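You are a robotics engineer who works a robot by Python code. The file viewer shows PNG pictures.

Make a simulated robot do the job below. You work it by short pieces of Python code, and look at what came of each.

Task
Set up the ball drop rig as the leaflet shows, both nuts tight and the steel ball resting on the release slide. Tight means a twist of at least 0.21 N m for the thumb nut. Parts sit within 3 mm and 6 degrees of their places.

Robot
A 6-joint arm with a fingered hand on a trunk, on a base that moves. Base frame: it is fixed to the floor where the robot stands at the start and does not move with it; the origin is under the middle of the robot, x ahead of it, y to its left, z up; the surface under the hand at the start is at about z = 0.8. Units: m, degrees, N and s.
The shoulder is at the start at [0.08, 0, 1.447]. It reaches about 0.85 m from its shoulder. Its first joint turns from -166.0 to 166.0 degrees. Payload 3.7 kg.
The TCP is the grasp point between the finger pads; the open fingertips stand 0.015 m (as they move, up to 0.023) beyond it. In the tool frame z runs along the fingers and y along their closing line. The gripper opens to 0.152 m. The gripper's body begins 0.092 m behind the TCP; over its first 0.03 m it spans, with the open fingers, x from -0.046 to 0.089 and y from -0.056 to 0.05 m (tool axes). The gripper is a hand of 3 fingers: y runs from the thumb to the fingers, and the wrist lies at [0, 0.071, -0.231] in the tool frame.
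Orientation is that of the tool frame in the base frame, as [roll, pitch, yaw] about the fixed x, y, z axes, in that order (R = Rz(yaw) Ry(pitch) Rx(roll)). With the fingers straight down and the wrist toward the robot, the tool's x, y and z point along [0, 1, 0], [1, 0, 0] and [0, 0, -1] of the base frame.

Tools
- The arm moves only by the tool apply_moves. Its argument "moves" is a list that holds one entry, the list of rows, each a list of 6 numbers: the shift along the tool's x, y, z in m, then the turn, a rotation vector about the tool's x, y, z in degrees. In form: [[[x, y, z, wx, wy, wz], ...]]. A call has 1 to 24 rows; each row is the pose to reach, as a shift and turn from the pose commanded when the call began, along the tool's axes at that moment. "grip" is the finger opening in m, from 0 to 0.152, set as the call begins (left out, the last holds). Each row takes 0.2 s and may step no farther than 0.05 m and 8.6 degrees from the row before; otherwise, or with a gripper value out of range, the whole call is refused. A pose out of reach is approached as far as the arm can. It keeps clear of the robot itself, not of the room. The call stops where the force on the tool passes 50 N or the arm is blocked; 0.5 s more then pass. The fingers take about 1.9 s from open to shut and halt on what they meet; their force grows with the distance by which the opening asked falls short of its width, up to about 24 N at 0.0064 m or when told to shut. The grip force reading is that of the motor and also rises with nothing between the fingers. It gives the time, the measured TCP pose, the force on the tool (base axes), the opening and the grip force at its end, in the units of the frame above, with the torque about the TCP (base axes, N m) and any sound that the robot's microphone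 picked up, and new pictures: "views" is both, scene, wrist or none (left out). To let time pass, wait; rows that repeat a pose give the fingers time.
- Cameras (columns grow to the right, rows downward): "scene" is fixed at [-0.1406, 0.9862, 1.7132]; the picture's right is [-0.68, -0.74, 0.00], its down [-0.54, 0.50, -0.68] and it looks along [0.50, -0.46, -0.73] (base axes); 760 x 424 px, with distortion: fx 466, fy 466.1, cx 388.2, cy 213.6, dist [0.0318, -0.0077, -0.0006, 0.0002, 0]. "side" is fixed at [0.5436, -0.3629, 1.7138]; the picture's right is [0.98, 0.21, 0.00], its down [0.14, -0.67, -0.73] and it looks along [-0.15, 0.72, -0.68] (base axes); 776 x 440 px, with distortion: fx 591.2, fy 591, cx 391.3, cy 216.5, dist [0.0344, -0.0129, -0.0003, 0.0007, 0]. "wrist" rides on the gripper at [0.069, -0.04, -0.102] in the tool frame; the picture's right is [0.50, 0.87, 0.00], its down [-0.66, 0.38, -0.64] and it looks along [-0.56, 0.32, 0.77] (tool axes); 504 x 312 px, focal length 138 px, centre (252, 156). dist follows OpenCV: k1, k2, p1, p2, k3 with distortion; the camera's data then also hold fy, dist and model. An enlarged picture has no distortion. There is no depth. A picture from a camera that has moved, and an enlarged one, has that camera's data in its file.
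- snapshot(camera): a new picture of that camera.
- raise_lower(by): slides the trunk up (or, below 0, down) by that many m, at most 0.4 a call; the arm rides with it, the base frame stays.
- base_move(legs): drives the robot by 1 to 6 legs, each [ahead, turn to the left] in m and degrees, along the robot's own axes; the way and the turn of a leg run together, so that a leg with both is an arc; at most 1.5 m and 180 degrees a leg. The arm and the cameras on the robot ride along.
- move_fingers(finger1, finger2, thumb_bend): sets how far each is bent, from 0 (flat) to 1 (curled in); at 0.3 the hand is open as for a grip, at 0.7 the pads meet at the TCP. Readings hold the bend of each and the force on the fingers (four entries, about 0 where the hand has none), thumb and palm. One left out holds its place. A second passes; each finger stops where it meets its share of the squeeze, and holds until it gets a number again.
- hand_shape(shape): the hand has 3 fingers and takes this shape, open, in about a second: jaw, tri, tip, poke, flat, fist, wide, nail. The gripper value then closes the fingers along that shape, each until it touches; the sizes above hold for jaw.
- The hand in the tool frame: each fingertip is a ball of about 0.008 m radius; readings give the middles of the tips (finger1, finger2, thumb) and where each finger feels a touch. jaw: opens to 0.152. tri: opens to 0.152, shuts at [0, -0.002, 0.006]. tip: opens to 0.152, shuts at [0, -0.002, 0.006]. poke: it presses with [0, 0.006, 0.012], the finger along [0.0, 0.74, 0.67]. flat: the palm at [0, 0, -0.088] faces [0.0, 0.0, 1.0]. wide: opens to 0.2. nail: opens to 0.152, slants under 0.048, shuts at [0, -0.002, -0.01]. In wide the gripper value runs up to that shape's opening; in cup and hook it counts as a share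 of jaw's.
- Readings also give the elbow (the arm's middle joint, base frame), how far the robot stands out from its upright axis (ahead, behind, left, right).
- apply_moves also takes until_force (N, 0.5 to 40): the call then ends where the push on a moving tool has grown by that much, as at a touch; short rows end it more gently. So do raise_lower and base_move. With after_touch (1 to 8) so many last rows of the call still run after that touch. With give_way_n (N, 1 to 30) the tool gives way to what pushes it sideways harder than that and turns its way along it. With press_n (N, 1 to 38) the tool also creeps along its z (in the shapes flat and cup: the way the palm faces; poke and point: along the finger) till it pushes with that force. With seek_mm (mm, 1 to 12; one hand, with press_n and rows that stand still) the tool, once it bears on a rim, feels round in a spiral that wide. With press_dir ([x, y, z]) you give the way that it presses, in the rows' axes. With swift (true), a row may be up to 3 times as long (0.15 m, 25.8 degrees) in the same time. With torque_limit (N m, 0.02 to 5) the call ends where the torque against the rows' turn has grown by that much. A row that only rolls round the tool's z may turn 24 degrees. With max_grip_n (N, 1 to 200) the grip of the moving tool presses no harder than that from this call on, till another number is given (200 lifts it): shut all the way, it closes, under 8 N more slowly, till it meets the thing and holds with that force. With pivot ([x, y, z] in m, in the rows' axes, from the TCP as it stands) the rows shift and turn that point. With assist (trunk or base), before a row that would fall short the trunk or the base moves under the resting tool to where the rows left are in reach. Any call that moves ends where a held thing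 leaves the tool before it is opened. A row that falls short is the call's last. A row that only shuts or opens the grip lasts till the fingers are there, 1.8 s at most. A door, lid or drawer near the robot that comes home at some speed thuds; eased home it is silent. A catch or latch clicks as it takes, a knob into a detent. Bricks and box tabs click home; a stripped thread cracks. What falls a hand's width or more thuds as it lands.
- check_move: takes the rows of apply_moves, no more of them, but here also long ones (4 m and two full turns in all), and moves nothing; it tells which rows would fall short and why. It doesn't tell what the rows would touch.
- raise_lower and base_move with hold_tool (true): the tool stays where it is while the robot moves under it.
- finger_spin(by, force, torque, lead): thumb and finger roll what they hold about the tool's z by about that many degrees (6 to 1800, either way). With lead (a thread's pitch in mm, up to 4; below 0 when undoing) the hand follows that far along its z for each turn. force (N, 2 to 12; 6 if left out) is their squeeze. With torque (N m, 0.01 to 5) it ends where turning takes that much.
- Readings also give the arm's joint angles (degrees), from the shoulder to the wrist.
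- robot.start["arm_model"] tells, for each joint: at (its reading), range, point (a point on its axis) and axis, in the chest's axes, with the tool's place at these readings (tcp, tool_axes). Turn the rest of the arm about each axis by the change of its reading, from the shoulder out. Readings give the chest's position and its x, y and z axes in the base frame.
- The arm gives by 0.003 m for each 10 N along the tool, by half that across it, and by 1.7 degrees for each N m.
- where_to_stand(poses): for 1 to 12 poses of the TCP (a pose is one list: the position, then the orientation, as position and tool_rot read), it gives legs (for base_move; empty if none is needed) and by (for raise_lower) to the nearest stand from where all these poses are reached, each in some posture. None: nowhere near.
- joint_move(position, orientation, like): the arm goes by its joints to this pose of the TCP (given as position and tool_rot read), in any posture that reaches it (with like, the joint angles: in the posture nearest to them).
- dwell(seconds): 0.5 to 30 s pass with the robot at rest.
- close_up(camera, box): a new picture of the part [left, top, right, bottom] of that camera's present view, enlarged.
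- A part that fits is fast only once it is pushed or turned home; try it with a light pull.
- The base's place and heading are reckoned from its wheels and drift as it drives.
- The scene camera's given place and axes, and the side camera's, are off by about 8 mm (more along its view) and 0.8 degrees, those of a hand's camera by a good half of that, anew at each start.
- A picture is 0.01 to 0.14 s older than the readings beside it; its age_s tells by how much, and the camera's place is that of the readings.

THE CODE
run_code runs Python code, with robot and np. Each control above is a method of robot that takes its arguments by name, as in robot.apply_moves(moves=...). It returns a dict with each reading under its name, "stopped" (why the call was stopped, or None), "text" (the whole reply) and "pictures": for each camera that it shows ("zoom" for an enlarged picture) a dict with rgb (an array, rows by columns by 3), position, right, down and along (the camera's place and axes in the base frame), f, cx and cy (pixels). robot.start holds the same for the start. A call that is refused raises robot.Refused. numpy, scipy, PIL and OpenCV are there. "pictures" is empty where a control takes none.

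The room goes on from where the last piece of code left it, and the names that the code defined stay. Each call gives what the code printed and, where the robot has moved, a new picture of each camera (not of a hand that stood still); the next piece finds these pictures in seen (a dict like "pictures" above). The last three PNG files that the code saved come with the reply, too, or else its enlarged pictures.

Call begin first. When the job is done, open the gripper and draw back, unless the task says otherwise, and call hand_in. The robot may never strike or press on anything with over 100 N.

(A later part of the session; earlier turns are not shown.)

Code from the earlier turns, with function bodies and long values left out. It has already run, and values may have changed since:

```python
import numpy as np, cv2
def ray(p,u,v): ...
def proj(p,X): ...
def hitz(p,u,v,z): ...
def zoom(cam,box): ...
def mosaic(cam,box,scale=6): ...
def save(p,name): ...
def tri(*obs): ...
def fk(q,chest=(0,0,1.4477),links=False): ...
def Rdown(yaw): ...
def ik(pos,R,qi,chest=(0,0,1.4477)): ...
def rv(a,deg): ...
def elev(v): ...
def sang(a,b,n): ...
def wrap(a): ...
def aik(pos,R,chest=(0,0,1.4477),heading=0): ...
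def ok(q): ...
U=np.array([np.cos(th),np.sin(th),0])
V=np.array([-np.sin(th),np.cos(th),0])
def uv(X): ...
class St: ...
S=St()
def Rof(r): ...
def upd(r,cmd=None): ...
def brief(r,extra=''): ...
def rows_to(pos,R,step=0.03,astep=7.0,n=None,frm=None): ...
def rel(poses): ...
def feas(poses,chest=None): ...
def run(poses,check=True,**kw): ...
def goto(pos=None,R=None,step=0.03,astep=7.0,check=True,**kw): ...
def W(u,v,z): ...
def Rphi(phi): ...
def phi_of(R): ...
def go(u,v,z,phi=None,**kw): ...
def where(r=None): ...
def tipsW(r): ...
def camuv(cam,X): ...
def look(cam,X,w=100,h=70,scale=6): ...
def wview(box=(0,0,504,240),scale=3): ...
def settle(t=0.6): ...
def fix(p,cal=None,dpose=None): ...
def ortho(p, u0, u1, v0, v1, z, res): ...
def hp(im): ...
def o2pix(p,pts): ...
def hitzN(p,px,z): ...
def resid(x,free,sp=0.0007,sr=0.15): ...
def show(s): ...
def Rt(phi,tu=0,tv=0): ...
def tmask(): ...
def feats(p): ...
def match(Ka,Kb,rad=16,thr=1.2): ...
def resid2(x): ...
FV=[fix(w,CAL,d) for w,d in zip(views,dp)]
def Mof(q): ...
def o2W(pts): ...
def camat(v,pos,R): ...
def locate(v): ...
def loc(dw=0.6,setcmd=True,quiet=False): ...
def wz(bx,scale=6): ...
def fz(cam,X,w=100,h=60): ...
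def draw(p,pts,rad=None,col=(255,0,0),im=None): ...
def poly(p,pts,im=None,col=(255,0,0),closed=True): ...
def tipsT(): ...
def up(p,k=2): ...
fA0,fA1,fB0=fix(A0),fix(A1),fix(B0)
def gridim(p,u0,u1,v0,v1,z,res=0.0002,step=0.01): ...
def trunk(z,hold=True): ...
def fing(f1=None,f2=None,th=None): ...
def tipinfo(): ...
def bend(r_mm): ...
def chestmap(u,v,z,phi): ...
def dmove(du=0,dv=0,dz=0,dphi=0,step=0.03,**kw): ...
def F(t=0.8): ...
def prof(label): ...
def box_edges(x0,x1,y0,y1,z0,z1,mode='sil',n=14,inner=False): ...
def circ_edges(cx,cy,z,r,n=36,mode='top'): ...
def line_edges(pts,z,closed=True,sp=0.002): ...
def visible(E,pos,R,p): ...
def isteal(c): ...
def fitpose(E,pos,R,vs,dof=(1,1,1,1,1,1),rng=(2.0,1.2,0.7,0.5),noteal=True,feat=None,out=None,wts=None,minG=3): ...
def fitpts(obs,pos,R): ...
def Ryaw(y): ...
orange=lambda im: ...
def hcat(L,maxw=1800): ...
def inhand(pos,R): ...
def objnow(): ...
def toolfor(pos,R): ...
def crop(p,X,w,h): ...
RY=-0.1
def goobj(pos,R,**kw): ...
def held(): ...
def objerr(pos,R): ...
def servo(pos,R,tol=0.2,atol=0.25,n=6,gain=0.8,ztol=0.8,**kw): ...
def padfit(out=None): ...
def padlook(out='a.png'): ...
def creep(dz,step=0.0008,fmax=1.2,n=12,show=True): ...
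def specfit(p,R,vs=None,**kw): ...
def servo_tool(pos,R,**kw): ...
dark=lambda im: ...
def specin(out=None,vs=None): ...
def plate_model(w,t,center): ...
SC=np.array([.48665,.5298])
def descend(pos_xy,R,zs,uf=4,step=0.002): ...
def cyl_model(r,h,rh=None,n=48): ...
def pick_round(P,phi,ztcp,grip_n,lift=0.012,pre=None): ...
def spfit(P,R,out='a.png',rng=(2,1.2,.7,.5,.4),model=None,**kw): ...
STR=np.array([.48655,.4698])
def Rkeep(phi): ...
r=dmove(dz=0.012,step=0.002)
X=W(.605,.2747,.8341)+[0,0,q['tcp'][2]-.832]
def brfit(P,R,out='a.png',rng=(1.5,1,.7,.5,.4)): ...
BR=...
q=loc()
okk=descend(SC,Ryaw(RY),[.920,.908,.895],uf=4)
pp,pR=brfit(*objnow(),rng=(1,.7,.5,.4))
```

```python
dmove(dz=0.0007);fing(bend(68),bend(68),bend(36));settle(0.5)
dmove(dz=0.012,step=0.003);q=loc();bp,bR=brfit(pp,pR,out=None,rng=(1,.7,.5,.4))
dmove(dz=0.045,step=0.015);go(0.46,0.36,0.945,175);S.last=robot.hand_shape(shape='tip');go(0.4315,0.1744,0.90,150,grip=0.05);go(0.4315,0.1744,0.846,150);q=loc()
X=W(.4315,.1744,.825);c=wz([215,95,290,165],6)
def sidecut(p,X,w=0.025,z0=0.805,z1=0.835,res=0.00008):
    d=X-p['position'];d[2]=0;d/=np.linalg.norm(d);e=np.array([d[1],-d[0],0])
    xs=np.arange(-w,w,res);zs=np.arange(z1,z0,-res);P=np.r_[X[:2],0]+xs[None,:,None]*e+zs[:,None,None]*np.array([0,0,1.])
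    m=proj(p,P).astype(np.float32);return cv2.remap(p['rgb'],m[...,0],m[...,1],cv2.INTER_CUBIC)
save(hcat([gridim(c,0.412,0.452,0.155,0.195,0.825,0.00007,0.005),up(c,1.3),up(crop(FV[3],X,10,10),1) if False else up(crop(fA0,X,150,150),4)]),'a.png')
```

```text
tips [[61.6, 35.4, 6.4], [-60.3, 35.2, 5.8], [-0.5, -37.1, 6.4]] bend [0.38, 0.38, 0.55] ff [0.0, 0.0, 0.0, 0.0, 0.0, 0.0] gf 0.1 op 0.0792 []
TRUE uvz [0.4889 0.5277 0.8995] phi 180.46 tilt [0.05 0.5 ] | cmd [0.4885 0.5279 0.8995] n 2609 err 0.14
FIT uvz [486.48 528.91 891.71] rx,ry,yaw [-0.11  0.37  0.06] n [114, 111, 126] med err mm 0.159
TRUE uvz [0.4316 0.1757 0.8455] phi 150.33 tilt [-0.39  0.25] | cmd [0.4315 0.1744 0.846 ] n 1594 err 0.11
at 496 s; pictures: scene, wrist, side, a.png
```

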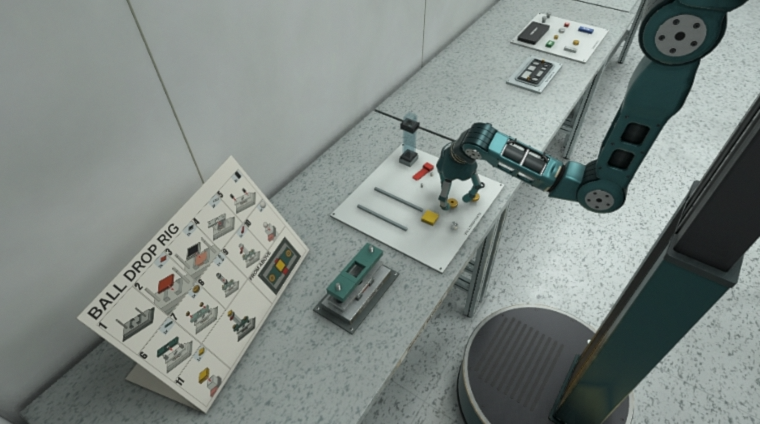

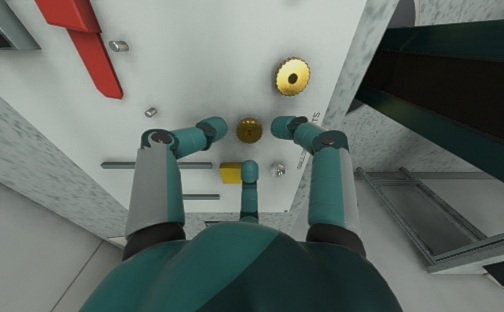

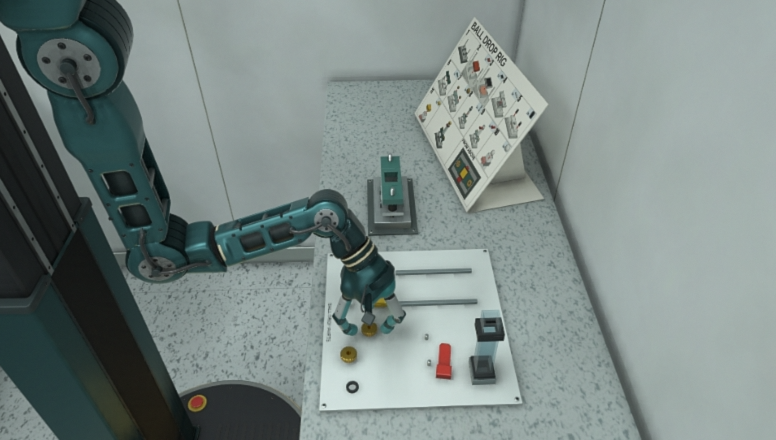

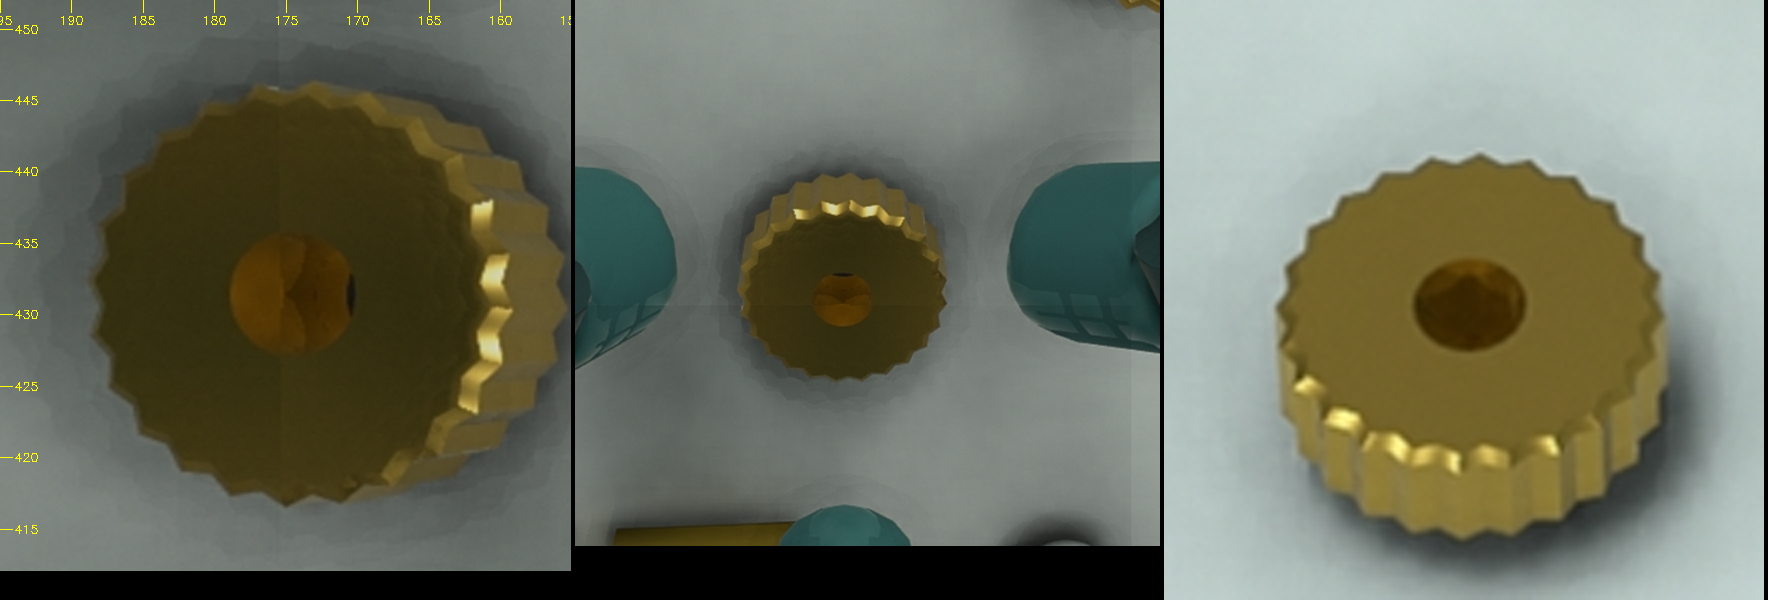

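```python
NUT=np.vstack([circ_edges(0,0,0,.00435,32),circ_edges(0,0,0,.0143,72,'topsil'),circ_edges(0,0,-.010,.0143,72,'bot')])
gold=lambda im: 250*(im[...,0]-im[...,2])/(im.sum(-1)+20)
pp,pR=fitpose(NUT,X,Ryaw(0),[c,up(crop(fA0,X,150,150),3),up(crop(fB0,X,150,150),3)],dof=(1,1,1,0,0,0),rng=(1,.7,.7),out='b.png')
pick_round(pp,150,0.8250,8);q=loc()
pp,pR=spfit(pp+[0,0,.012],Ryaw(0),rng=(3,2,1.2,.8,.8),model=NUT,noteal=False)
```

```text
FIT uvz [431.57 174.33 825.08] rx,ry,yaw [0. 0. 0.] n [104, 104, 104] med err mm 0.152
   err mm [0.49 0.25 7.91] deg [-0.16  0.1  -0.16] F [0.2 0.1 0.2]
   err mm [-0.75 -0.83  0.61] deg [-0.16  0.1  -0.17] F [ 0.3 -0.1  0.1]
   err mm [ 0.21 -0.27  0.58] deg [ 0.12 -0.31 -0.16] F [0.3 0.2 0.2]
  tips [[16.0, 8.6, 5.9], [-19.0, 11.3, 5.8], [0.1, -22.2, 6.4]] bend [0.65, 0.63, 0.62] ff [4.5, 4.5, 0.0, 0.0, 4.3, 0.0] gf 5.4 op 0.0284 [('touch', [[0.0112, 0.0055, 0.0056], [-0.0135, 0.0069, 0.006], [-0.0019, -0.0157, 0.0063]])]
None
  tips [[16.0, 8.6, 5.9], [-19.0, 11.3, 5.8], [0.1, -22.2, 6.4]] bend [0.65, 0.63, 0.62] ff [4.3, 4.4, 0.0, 0.0, 4.2, 0.0] gf 5.5 op 0.0279 [('touch', [[0.0106, 0.0056, 0.0056], [-0.0142, 0.006, 0.0054], [-0.0021, -0.0171, 0.0054]])]
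TRUE uvz [0.4317 0.174  0.8369] phi 149.82 tilt [0.3  0.11] | cmd [0.4318 0.1741 0.8376] n 1314 err 0.13
FIT uvz [433.98 175.71 836.93] rx,ry,yaw [-2.28  6.76 -0.23] n [95, 79, 57] med err mm 0.258
at 505 s; pictures: scene, wrist, side, b.png, a.png
```

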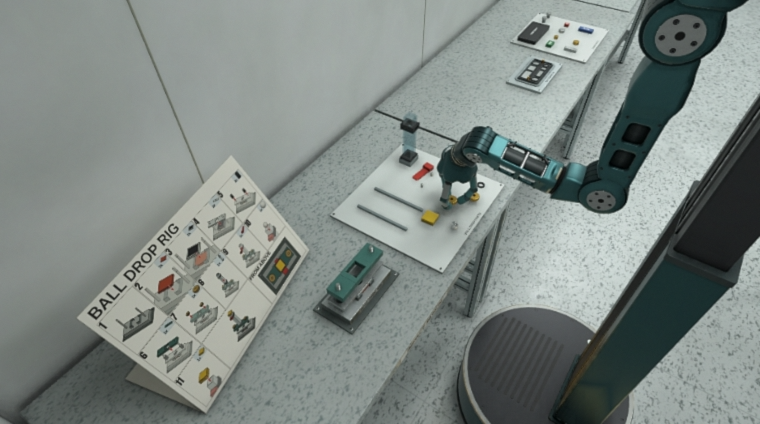

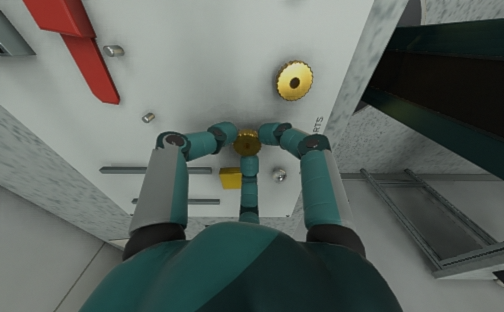

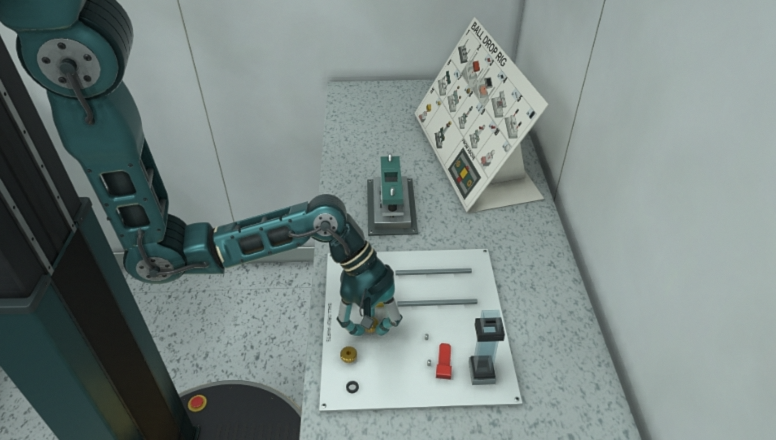

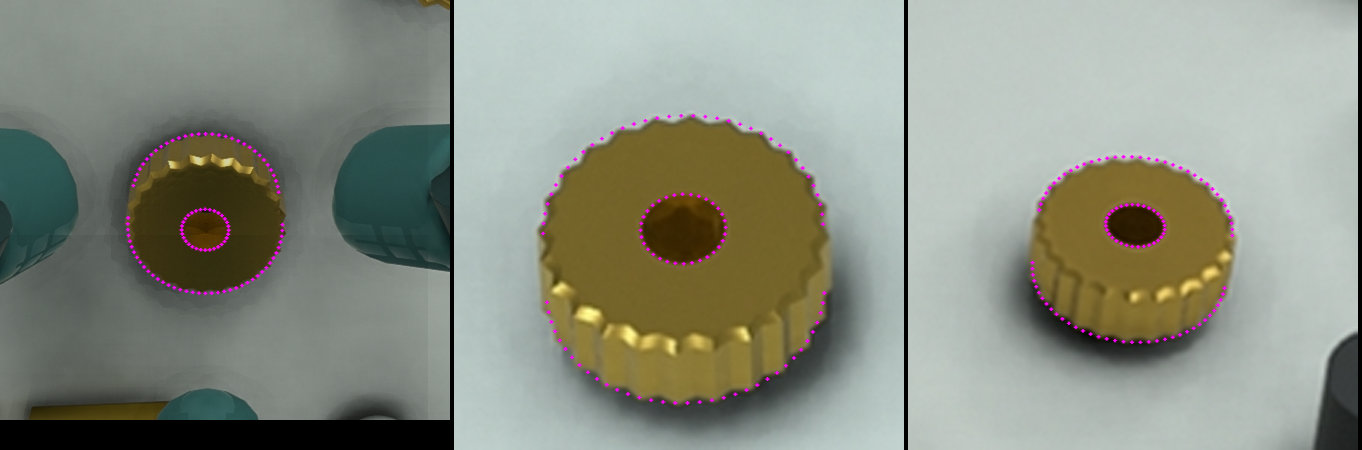

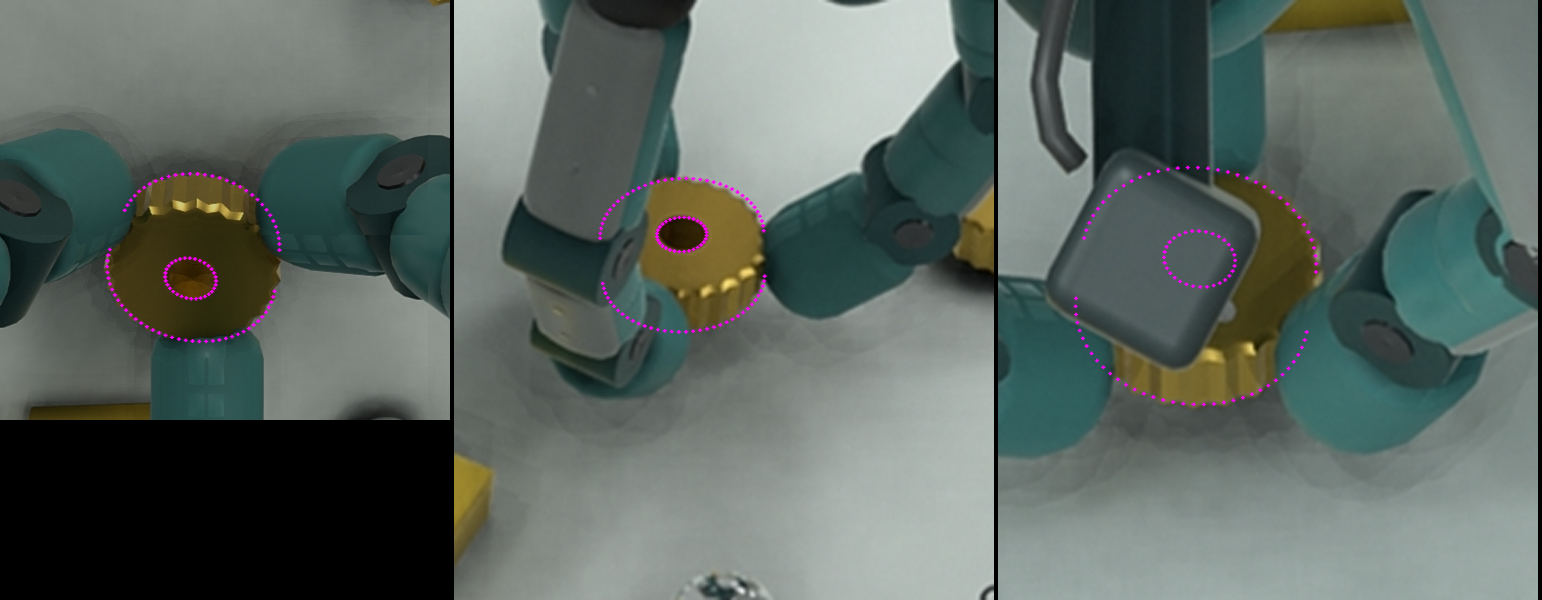

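```python
c=up(wz([225,120,272,165],6),2.5);a=up(fz('scene',pp,22,22),5);b=up(fz('side',pp-[0,0,.004],26,24),4)
NUT2=np.vstack([circ_edges(0,0,0,.00435,48),circ_edges(0,0,-0.0003,.0140,96,'top')])
p1,R1=fitpose(NUT2,pp,Ryaw(0),[c,a],dof=(1,1,1,1,1,0),rng=(1,.8,.8),noteal=False,out='a.png')
p2,R2=fitpose(NUT2,pp,pR,[c,a],dof=(1,1,1,1,1,0),rng=(1,.8,.8),noteal=False)
save(hcat([c,b]),'b.png')
```

```text
FIT uvz [433.68 175.59 837.05] rx,ry,yaw [-1.13  1.09 -0.01] n [128, 110] med err mm 0.169
FIT uvz [433.68 175.58 837.05] rx,ry,yaw [-1.24  1.43 -0.14] n [127, 108] med err mm 0.175
at 505 s; pictures: a.png, b.png
```

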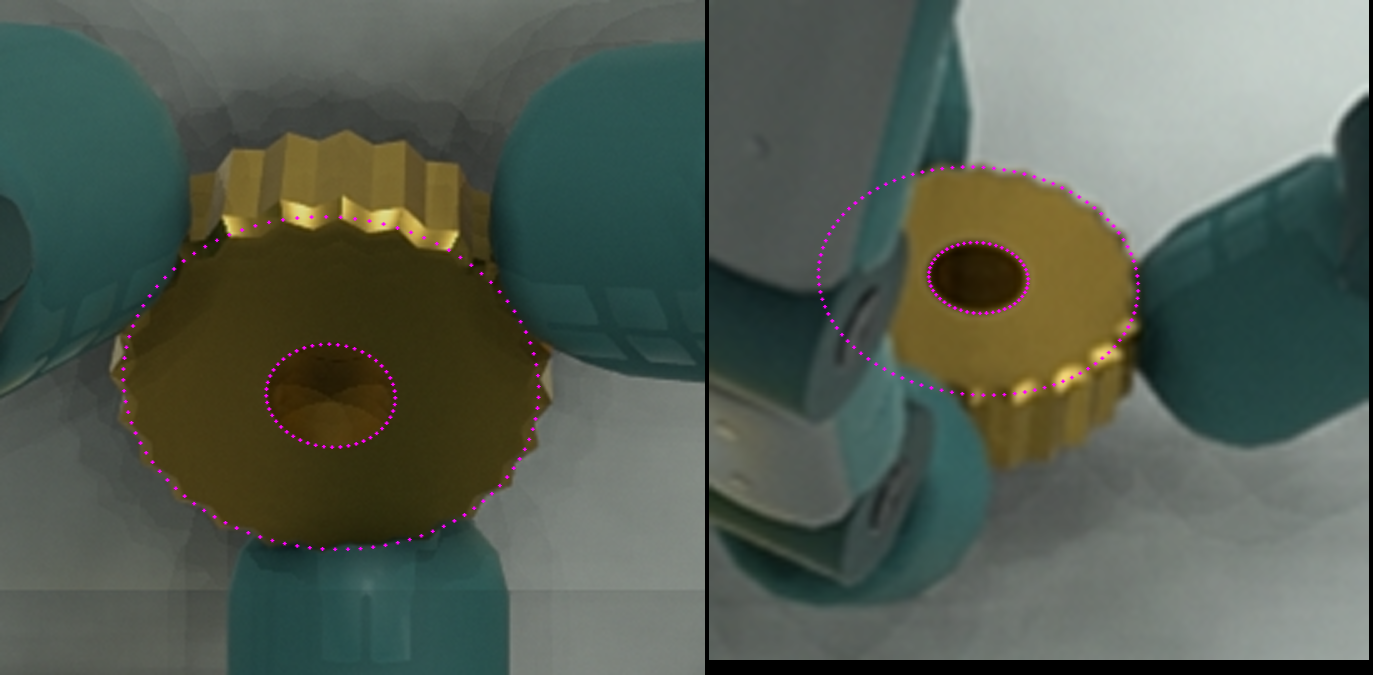

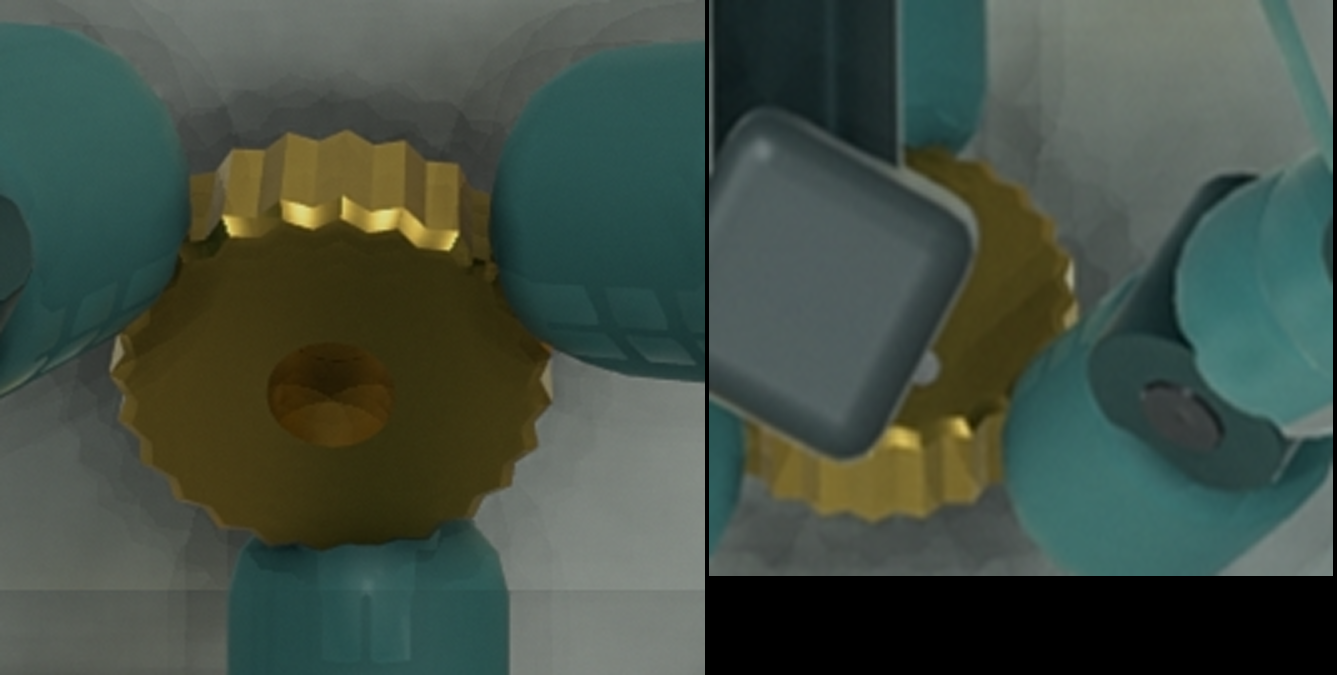

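```python
inhand(p1,rv(U,-0.6)@rv(V,0.6)@Ryaw(0))
def nutfit(P,R,out='a.png',cams=('scene','side'),rng=(1,.8,.8),dof=(1,1,1,0,0,0)):
    vs=[up(wz([225,115,275,170],6),2)]+[up(fz(cm,P-[0,0,.004],28,30),3.5) for cm in cams]
    return fitpose(NUT2,P,R,vs,dof=dof,rng=rng,noteal=False,out=out)
print(chestmap(.4865,.47,.92,205),chestmap(.4865,.47,.92,115),chestmap(.4865,.59,.92,215),chestmap(.4865,.59,.92,140))
goobj(W(.44,.20,.90),Rkeep(155),step=0.02);goobj(W(.46,.36,.945),Rkeep(180),step=0.02);goobj(W(*STR,.945),Rkeep(200),step=0.02);goobj(W(*STR,.932),Rkeep(200));q=loc();tipinfo()
pp,pR=nutfit(*objnow(),out=None);print(uv(objnow()[0])*1000)
Rs=Rkeep(200)
servo(W(*STR,.925),Rs,tol=0.3,atol=0.6,ztol=1,n=8)
pp,pR=nutfit(*objnow())
```

```text
(np.float64(1.2), np.float64(1.48)) (np.float64(1.36), np.float64(1.48)) (np.float64(1.2), np.float64(1.48)) (np.float64(1.2), np.float64(1.37))
TRUE uvz [0.485  0.4681 0.9323] phi 200.38 tilt [0.09 1.18] | cmd [0.4865 0.4673 0.9318] n 2744 err 0.14
  tips [[16.1, 10.1, 5.0], [-19.0, 11.3, 5.8], [0.1, -22.2, 6.4]] bend [0.65, 0.63, 0.62] ff [3.2, 4.9, 0.0, 0.1, 5.4, 0.0] gf 5.5 op 0.0288 [('touch', [[0.0105, 0.0062, 0.0065], [-0.0156, 0.0066, 0.0061], [-0.0025, -0.0158, 0.0049]])]
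FIT uvz [484.85 470.56 932.64] rx,ry,yaw [-0.03 -0.07 50.56] n [139, 101, 48] med err mm 0.184
[485.0704 470.6641 932.5033]
   err mm [-1.43  0.86  7.57] deg [ 0.04 -0.07  0.39] F [-0.   0.1 -0.5]
   err mm [-0.22 -0.53 -0.38] deg [-0.24  0.33 -0.1 ] F [ 0.1 -0.  -0.9]
   err mm [ 0.66  0.15 -0.69] deg [ 0.03 -0.07 -0.09] F [ 0.2 -0.2 -0.8]
   err mm [-0.14 -0.22  0.71] deg [ 0.03 -0.08 -0.09] F [ 0.3 -0.3 -0.6]
FIT uvz [486.17 469.44 925.41] rx,ry,yaw [-0.04 -0.07 50.08] n [139, 99, 49] med err mm 0.189
at 516 s; pictures: scene, wrist, side, a.png
```

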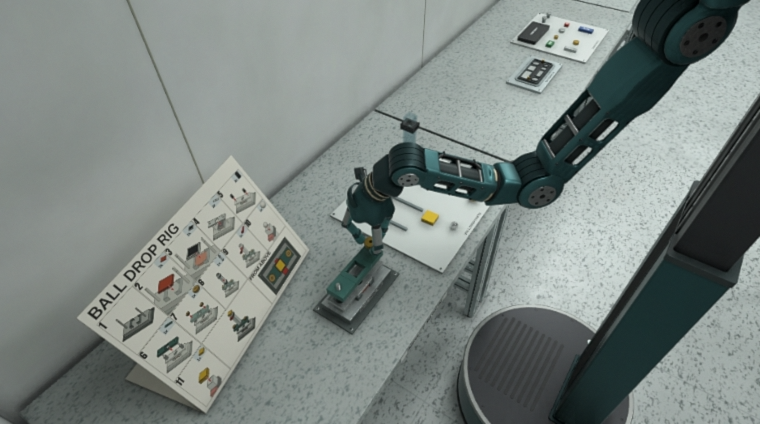

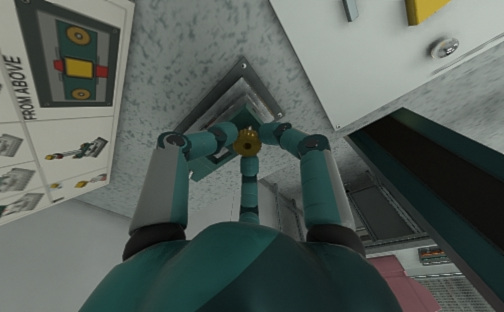

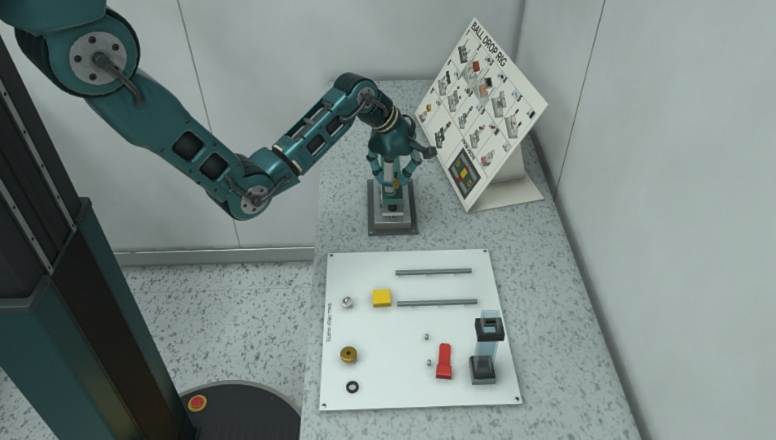

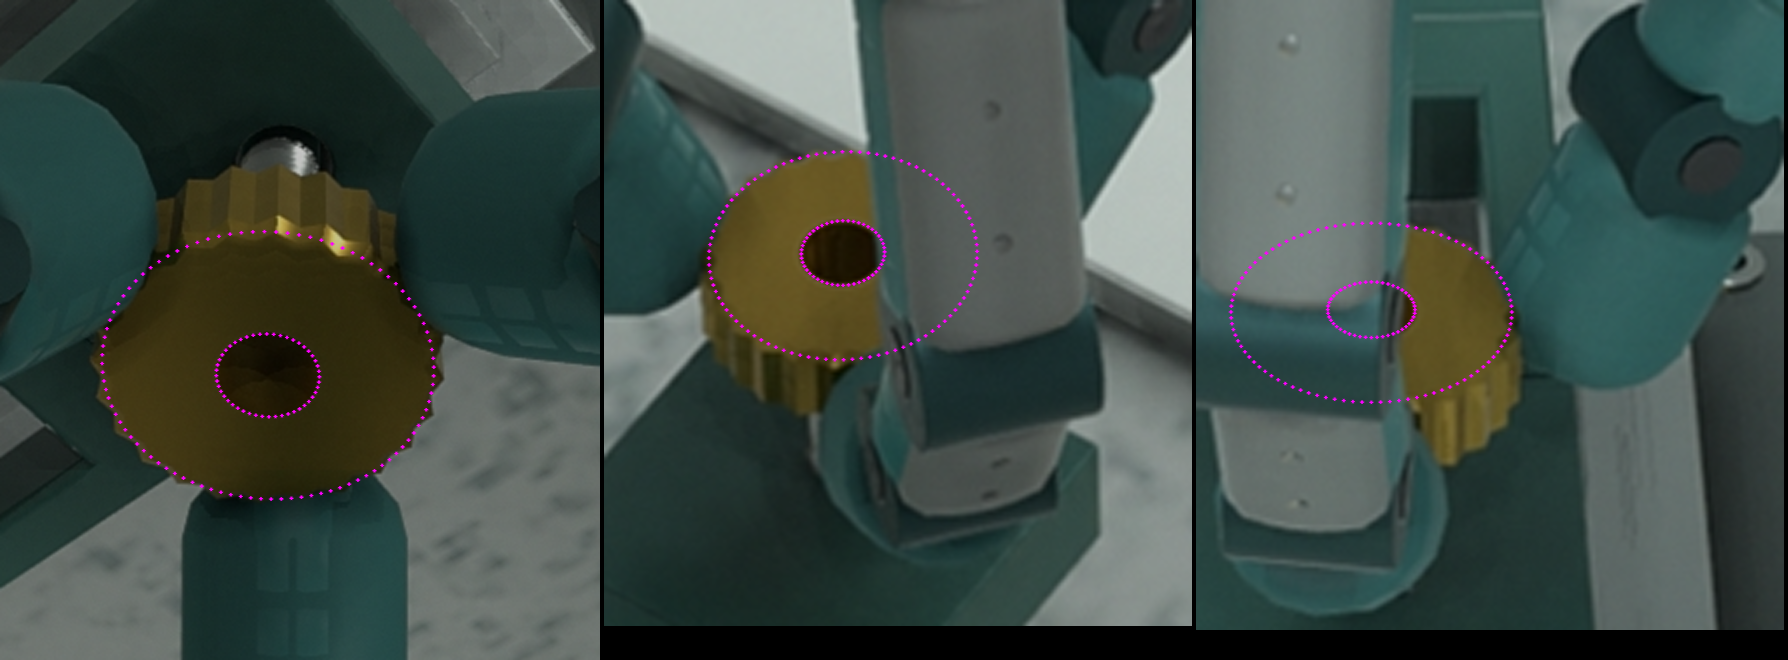

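```python
inhand(pp,pR)
dmove(du=0.0003,dv=0.0003,dz=-0.0015)
for k in range(14):
    dmove(dz=-0.0009);loc(0.6,quiet=True,setcmd=False);f=uv(np.array(S.last['mean force']));print((uv(objnow()[0])*1000).round(1),f.round(1),S.last['finger forces'],S.last.get('sound'))
    if f[2]>1.0: break
pp,pR=nutfit(*objnow());print(S.last['text'])
```

```text
[486.3 469.8 922.4] [ 0.   0.4 -0.4] [3.3, 4.8, 0.1, 0.0, 5.0, 0.1] None
[486.5 470.1 921.2] [-0.3 -0.  -0.6] [3.2, 5.3, 0.0, 0.0, 5.3, 0.1] None
[486.6 470.2 921. ] [-0.1 -0.4 -0.5] [2.8, 4.7, 0.1, 0.0, 5.1, 0.0] None
[486.6 470.3 920.6] [-0.1 -0.2 -0.5] [3.1, 5.0, 0.0, 0.0, 5.6, 0.1] None
[486.6 469.9 918.6] [-0.  -0.2 -0.4] [3.0, 5.0, 0.0, 0.0, 5.5, 0.0] None
[486.8 470.  918.3] [-0.4 -0.3 -0.1] [3.0, 4.9, 0.0, 0.0, 5.2, 0.1] None
[486.7 470.  917. ] [ 0.1 -0.2 -0.8] [3.2, 4.9, 0.0, 0.0, 5.1, 0.0] None
[486.7 470.1 916.4] [-0.2 -0.6 -0.6] [3.3, 5.3, 0.0, 0.0, 5.4, 0.0] None
[486.8 470.1 915.1] [ 0.1 -0.6 -0.5] [3.1, 4.8, 0.0, 0.0, 4.9, 0.0] None
[486.8 470.1 914.5] [-0.4 -0.2 -0.5] [3.1, 4.7, 0.1, 0.1, 4.9, 0.1] None
[486.7 470.1 913.1] [-0.3 -0.6 -0.5] [3.7, 4.9, 0.0, 0.0, 5.0, 0.1] None
[486.7 470.  912.9] [-0.4 -0.5 -0.8] [3.4, 4.8, 0.0, 0.0, 4.9, 0.0] None
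[486.8 469.8 911.2] [-1.7 -2.1 -1.1] [5.6, 7.3, 0.0, 0.0, 6.4, 0.0] None
[486.8 469.8 911.1] [-2.4 -1.7 -0.1] [5.8, 7.7, 0.1, 0.1, 6.5, 0.1] None
FIT uvz [486.42 469.68 911.34] rx,ry,yaw [-0.03 -0.03 50.1 ] n [134, 85, 45] med err mm 0.185
time: 534.9
position: [0.3572, 0.573, 0.912]
tool_rot: [-179.5, 1.1, -55.9]
wrist_force: [-2.0, -2.6, -0.9]
mean force: [-1.88, -2.23, -0.13]
wrist_torque: [-0.01, 0.03, -0.04]
opening: 0.0275
grasp_force: 7.7
shape: tip
bend: [0.65, 0.63, 0.62]
finger forces: [5.8, 7.7, 0.1, 0.1, 6.5, 0.1]
fingertips: [[0.0166, 0.0101, 0.006], [-0.0199, 0.0107, 0.0061], [-0.001, -0.0207, 0.0055]]
touch: [[0.0107, 0.0067, 0.0055], [-0.0154, 0.0066, 0.0056], [-0.0023, -0.0161, 0.0056]]
joint angles: [-42.3, 20.3, 0.0, 90.0, -13.2, -71.9, -159.1]
elbow: [0.1529, 0.3177, 1.0823]
trunk travel left (down, up): [-0.751, 0.089]
robot x, y, heading: [-0.0137, 0.1758, 12.9]
stands out: [0.537, 0.268, 0.356, 0.304]
chest position: [-0.0145, 0.1749, 1.3907]
chest axes: [[0.9755, 0.2199, 0.0003], [-0.2199, 0.9755, 0.0003], [-0.0003, -0.0003, 1.0]]
at 535 s; pictures: scene, wrist, side, a.png
```

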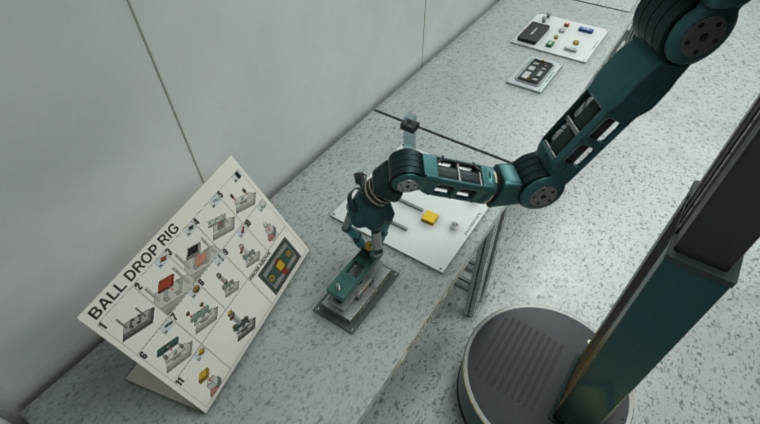

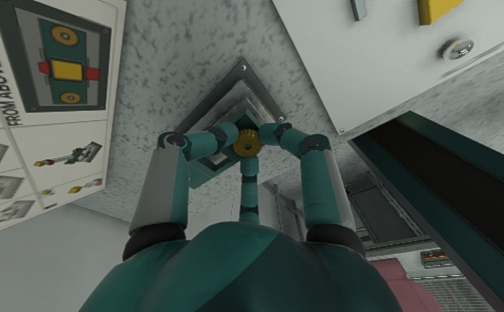

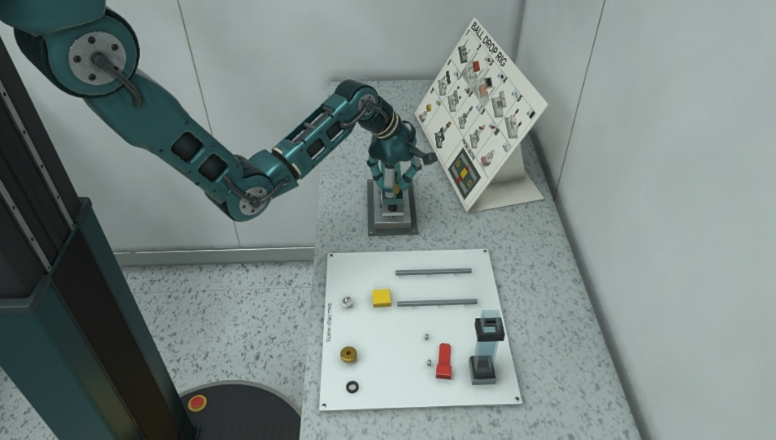

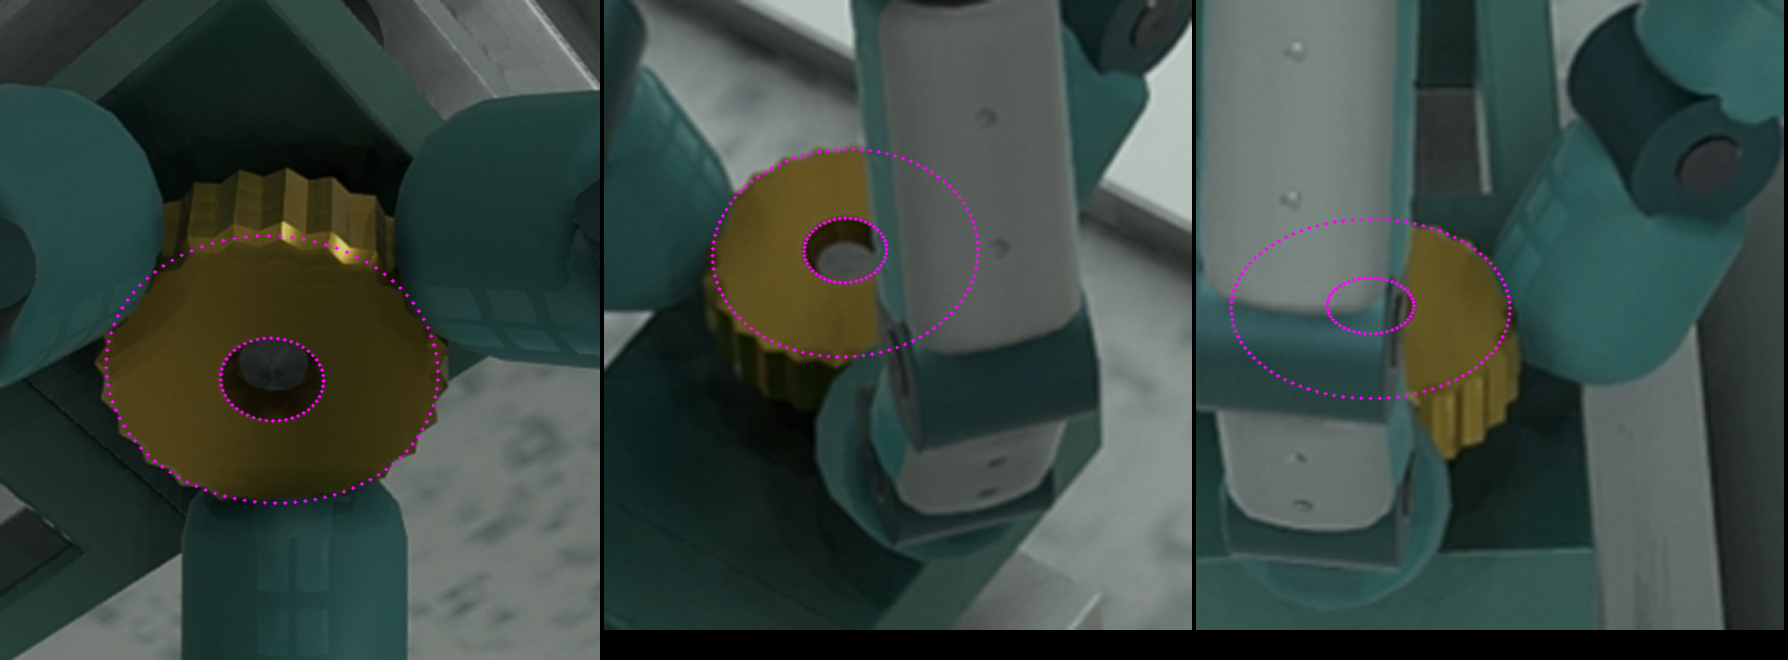

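```python
goto(grip=0.038,max_grip_n=200);settle(0.5)
servo_tool(W(*STR,.9122),Rphi(185),tol=0.6,atol=0.6,ztol=0.6,n=5)
def nutlook(P,out='a.png'):
    return nutfit(P,Ryaw(0),out=out,rng=(2,1.2,.8,.8))
pp,pR=nutlook(W(*STR,.9113),None)
r=robot.finger_spin(by=360,force=6,torque=0.1,lead=1.25);upd(r);print(r['text'])
q=loc();pp,pR=nutlook(W(*STR,.910))
```

```text
err mm [ 0.83 -1.75 -1.64] deg [ 1.16 -0.27 14.9 ] F [ 0.2 -0.1  0.3]
   err mm [-0.22 -0.06 -0.58] deg [ 0.3  -0.07  3.27] F [-0.2  0.4  0.2]
   err mm [-0.19 -0.17  0.38] deg [ 0.31 -0.08  0.77] F [-0.4  0.1 -0.2]
   err mm [ 0.2  -0.52  0.11] deg [-0.27  0.19 -0.06] F [-0.2 -0.2 -0.3]
FIT uvz [486.44 469.59 911.38] rx,ry,yaw [0. 0. 0.] n [138, 40, 122] med err mm 0.214
time: 584.7
position: [0.3548, 0.5748, 0.91]
tool_rot: [-179.4, 0.3, -130.8]
wrist_force: [-0.2, -0.1, -0.7]
mean force: [0.09, -0.12, -0.5]
wrist_torque: [-0.02, -0.02, -0.02]
opening: 0.0379
grasp_force: 0.1
shape: tip
bend: [0.6, 0.6, 0.6]
finger forces: [0.1, 0.1, 0.0, 0.1, 0.0, 0.0]
fingertips: [[0.0237, 0.0135, 0.0063], [-0.0226, 0.0136, 0.0058], [-0.0003, -0.0274, 0.0059]]
joint angles: [-48.5, 35.0, 0.0, 64.5, -41.2, -104.7, -86.9]
elbow: [0.1729, 0.3879, 1.1321]
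trunk travel left (down, up): [-0.751, 0.089]
robot x, y, heading: [-0.0137, 0.1758, 12.9]
stands out: [0.499, 0.268, 0.428, 0.304]
chest position: [-0.0142, 0.1755, 1.3907]
chest axes: [[0.9755, 0.2199, 0.0], [-0.2199, 0.9755, -0.0001], [0.0, 0.0001, 1.0]]
fingers rolled: 360.0
strokes: 6
TRUE uvz [0.4861 0.4694 0.9099] phi 124.93 tilt [ 0.65 -0.2 ] | cmd [0.4858 0.4694 0.91  ] n 3103 err 0.17
FIT uvz [486.48 469.76 910.12] rx,ry,yaw [0. 0. 0.] n [138, 122, 125] med err mm 0.228
at 585 s; pictures: scene, wrist, side, a.png
```

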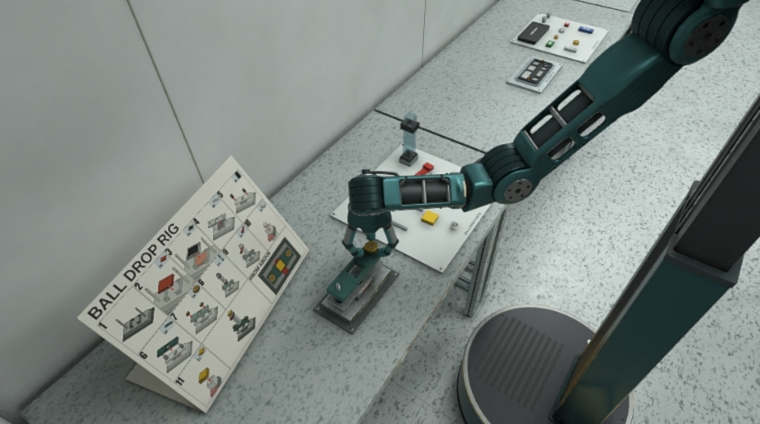

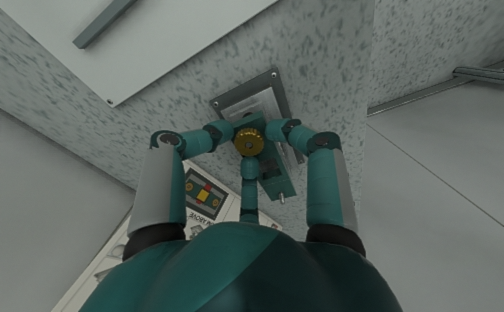

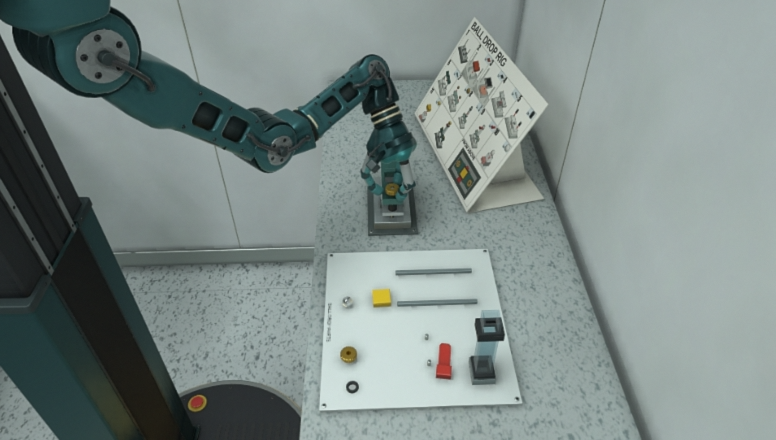

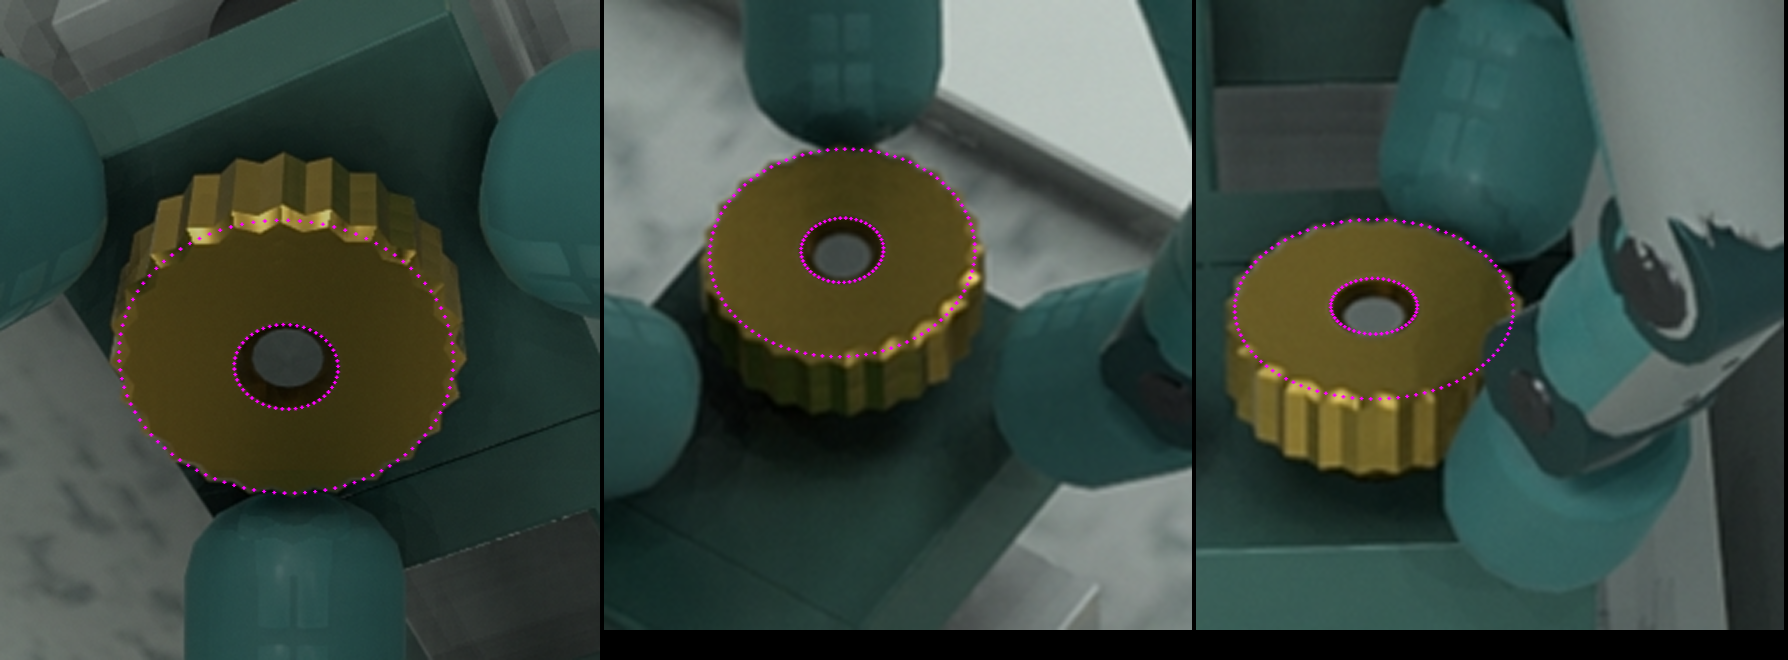

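```python
go(*STR,.9112,185);servo_tool(W(*STR,.9112),Rphi(185),tol=0.6,atol=1.0,ztol=0.6,n=4)
r=robot.finger_spin(by=840,force=6,torque=0.08,lead=1.25);upd(r);print({k:r[k] for k in ('stopped','time','fingers rolled','strokes') if k in r}, r['text'].split('\n')[-3:])
q=loc();pp,pR=nutlook(W(*STR,.9072))
```

```text
err mm [ 1.34  0.1  -0.61] deg [ 0.16 -0.07 -0.36] F [-0.1 -0.1 -0.2]
   err mm [-0.13  0.48  0.34] deg [ 0.15 -0.06  0.13] F [-0.1 -0.1 -0.2]
{'stopped': None, 'time': 656.0, 'fingers rolled': 540.0, 'strokes': 9} ['chest axes: [[0.9755, 0.2199, 0.0], [-0.2199, 0.9755, -0.0001], [0.0, 0.0001, 1.0]]', 'fingers rolled: 540.0', 'strokes: 9']
TRUE uvz [0.4858 0.4686 0.9086] phi 125.44 tilt [0.62 0.45] | cmd [0.4851 0.4684 0.9091] n 3062 err 0.16
FIT uvz [486.53 470.14 907.71] rx,ry,yaw [0. 0. 0.] n [138, 131, 127] med err mm 0.360
at 657 s; pictures: scene, wrist, side, a.png
```

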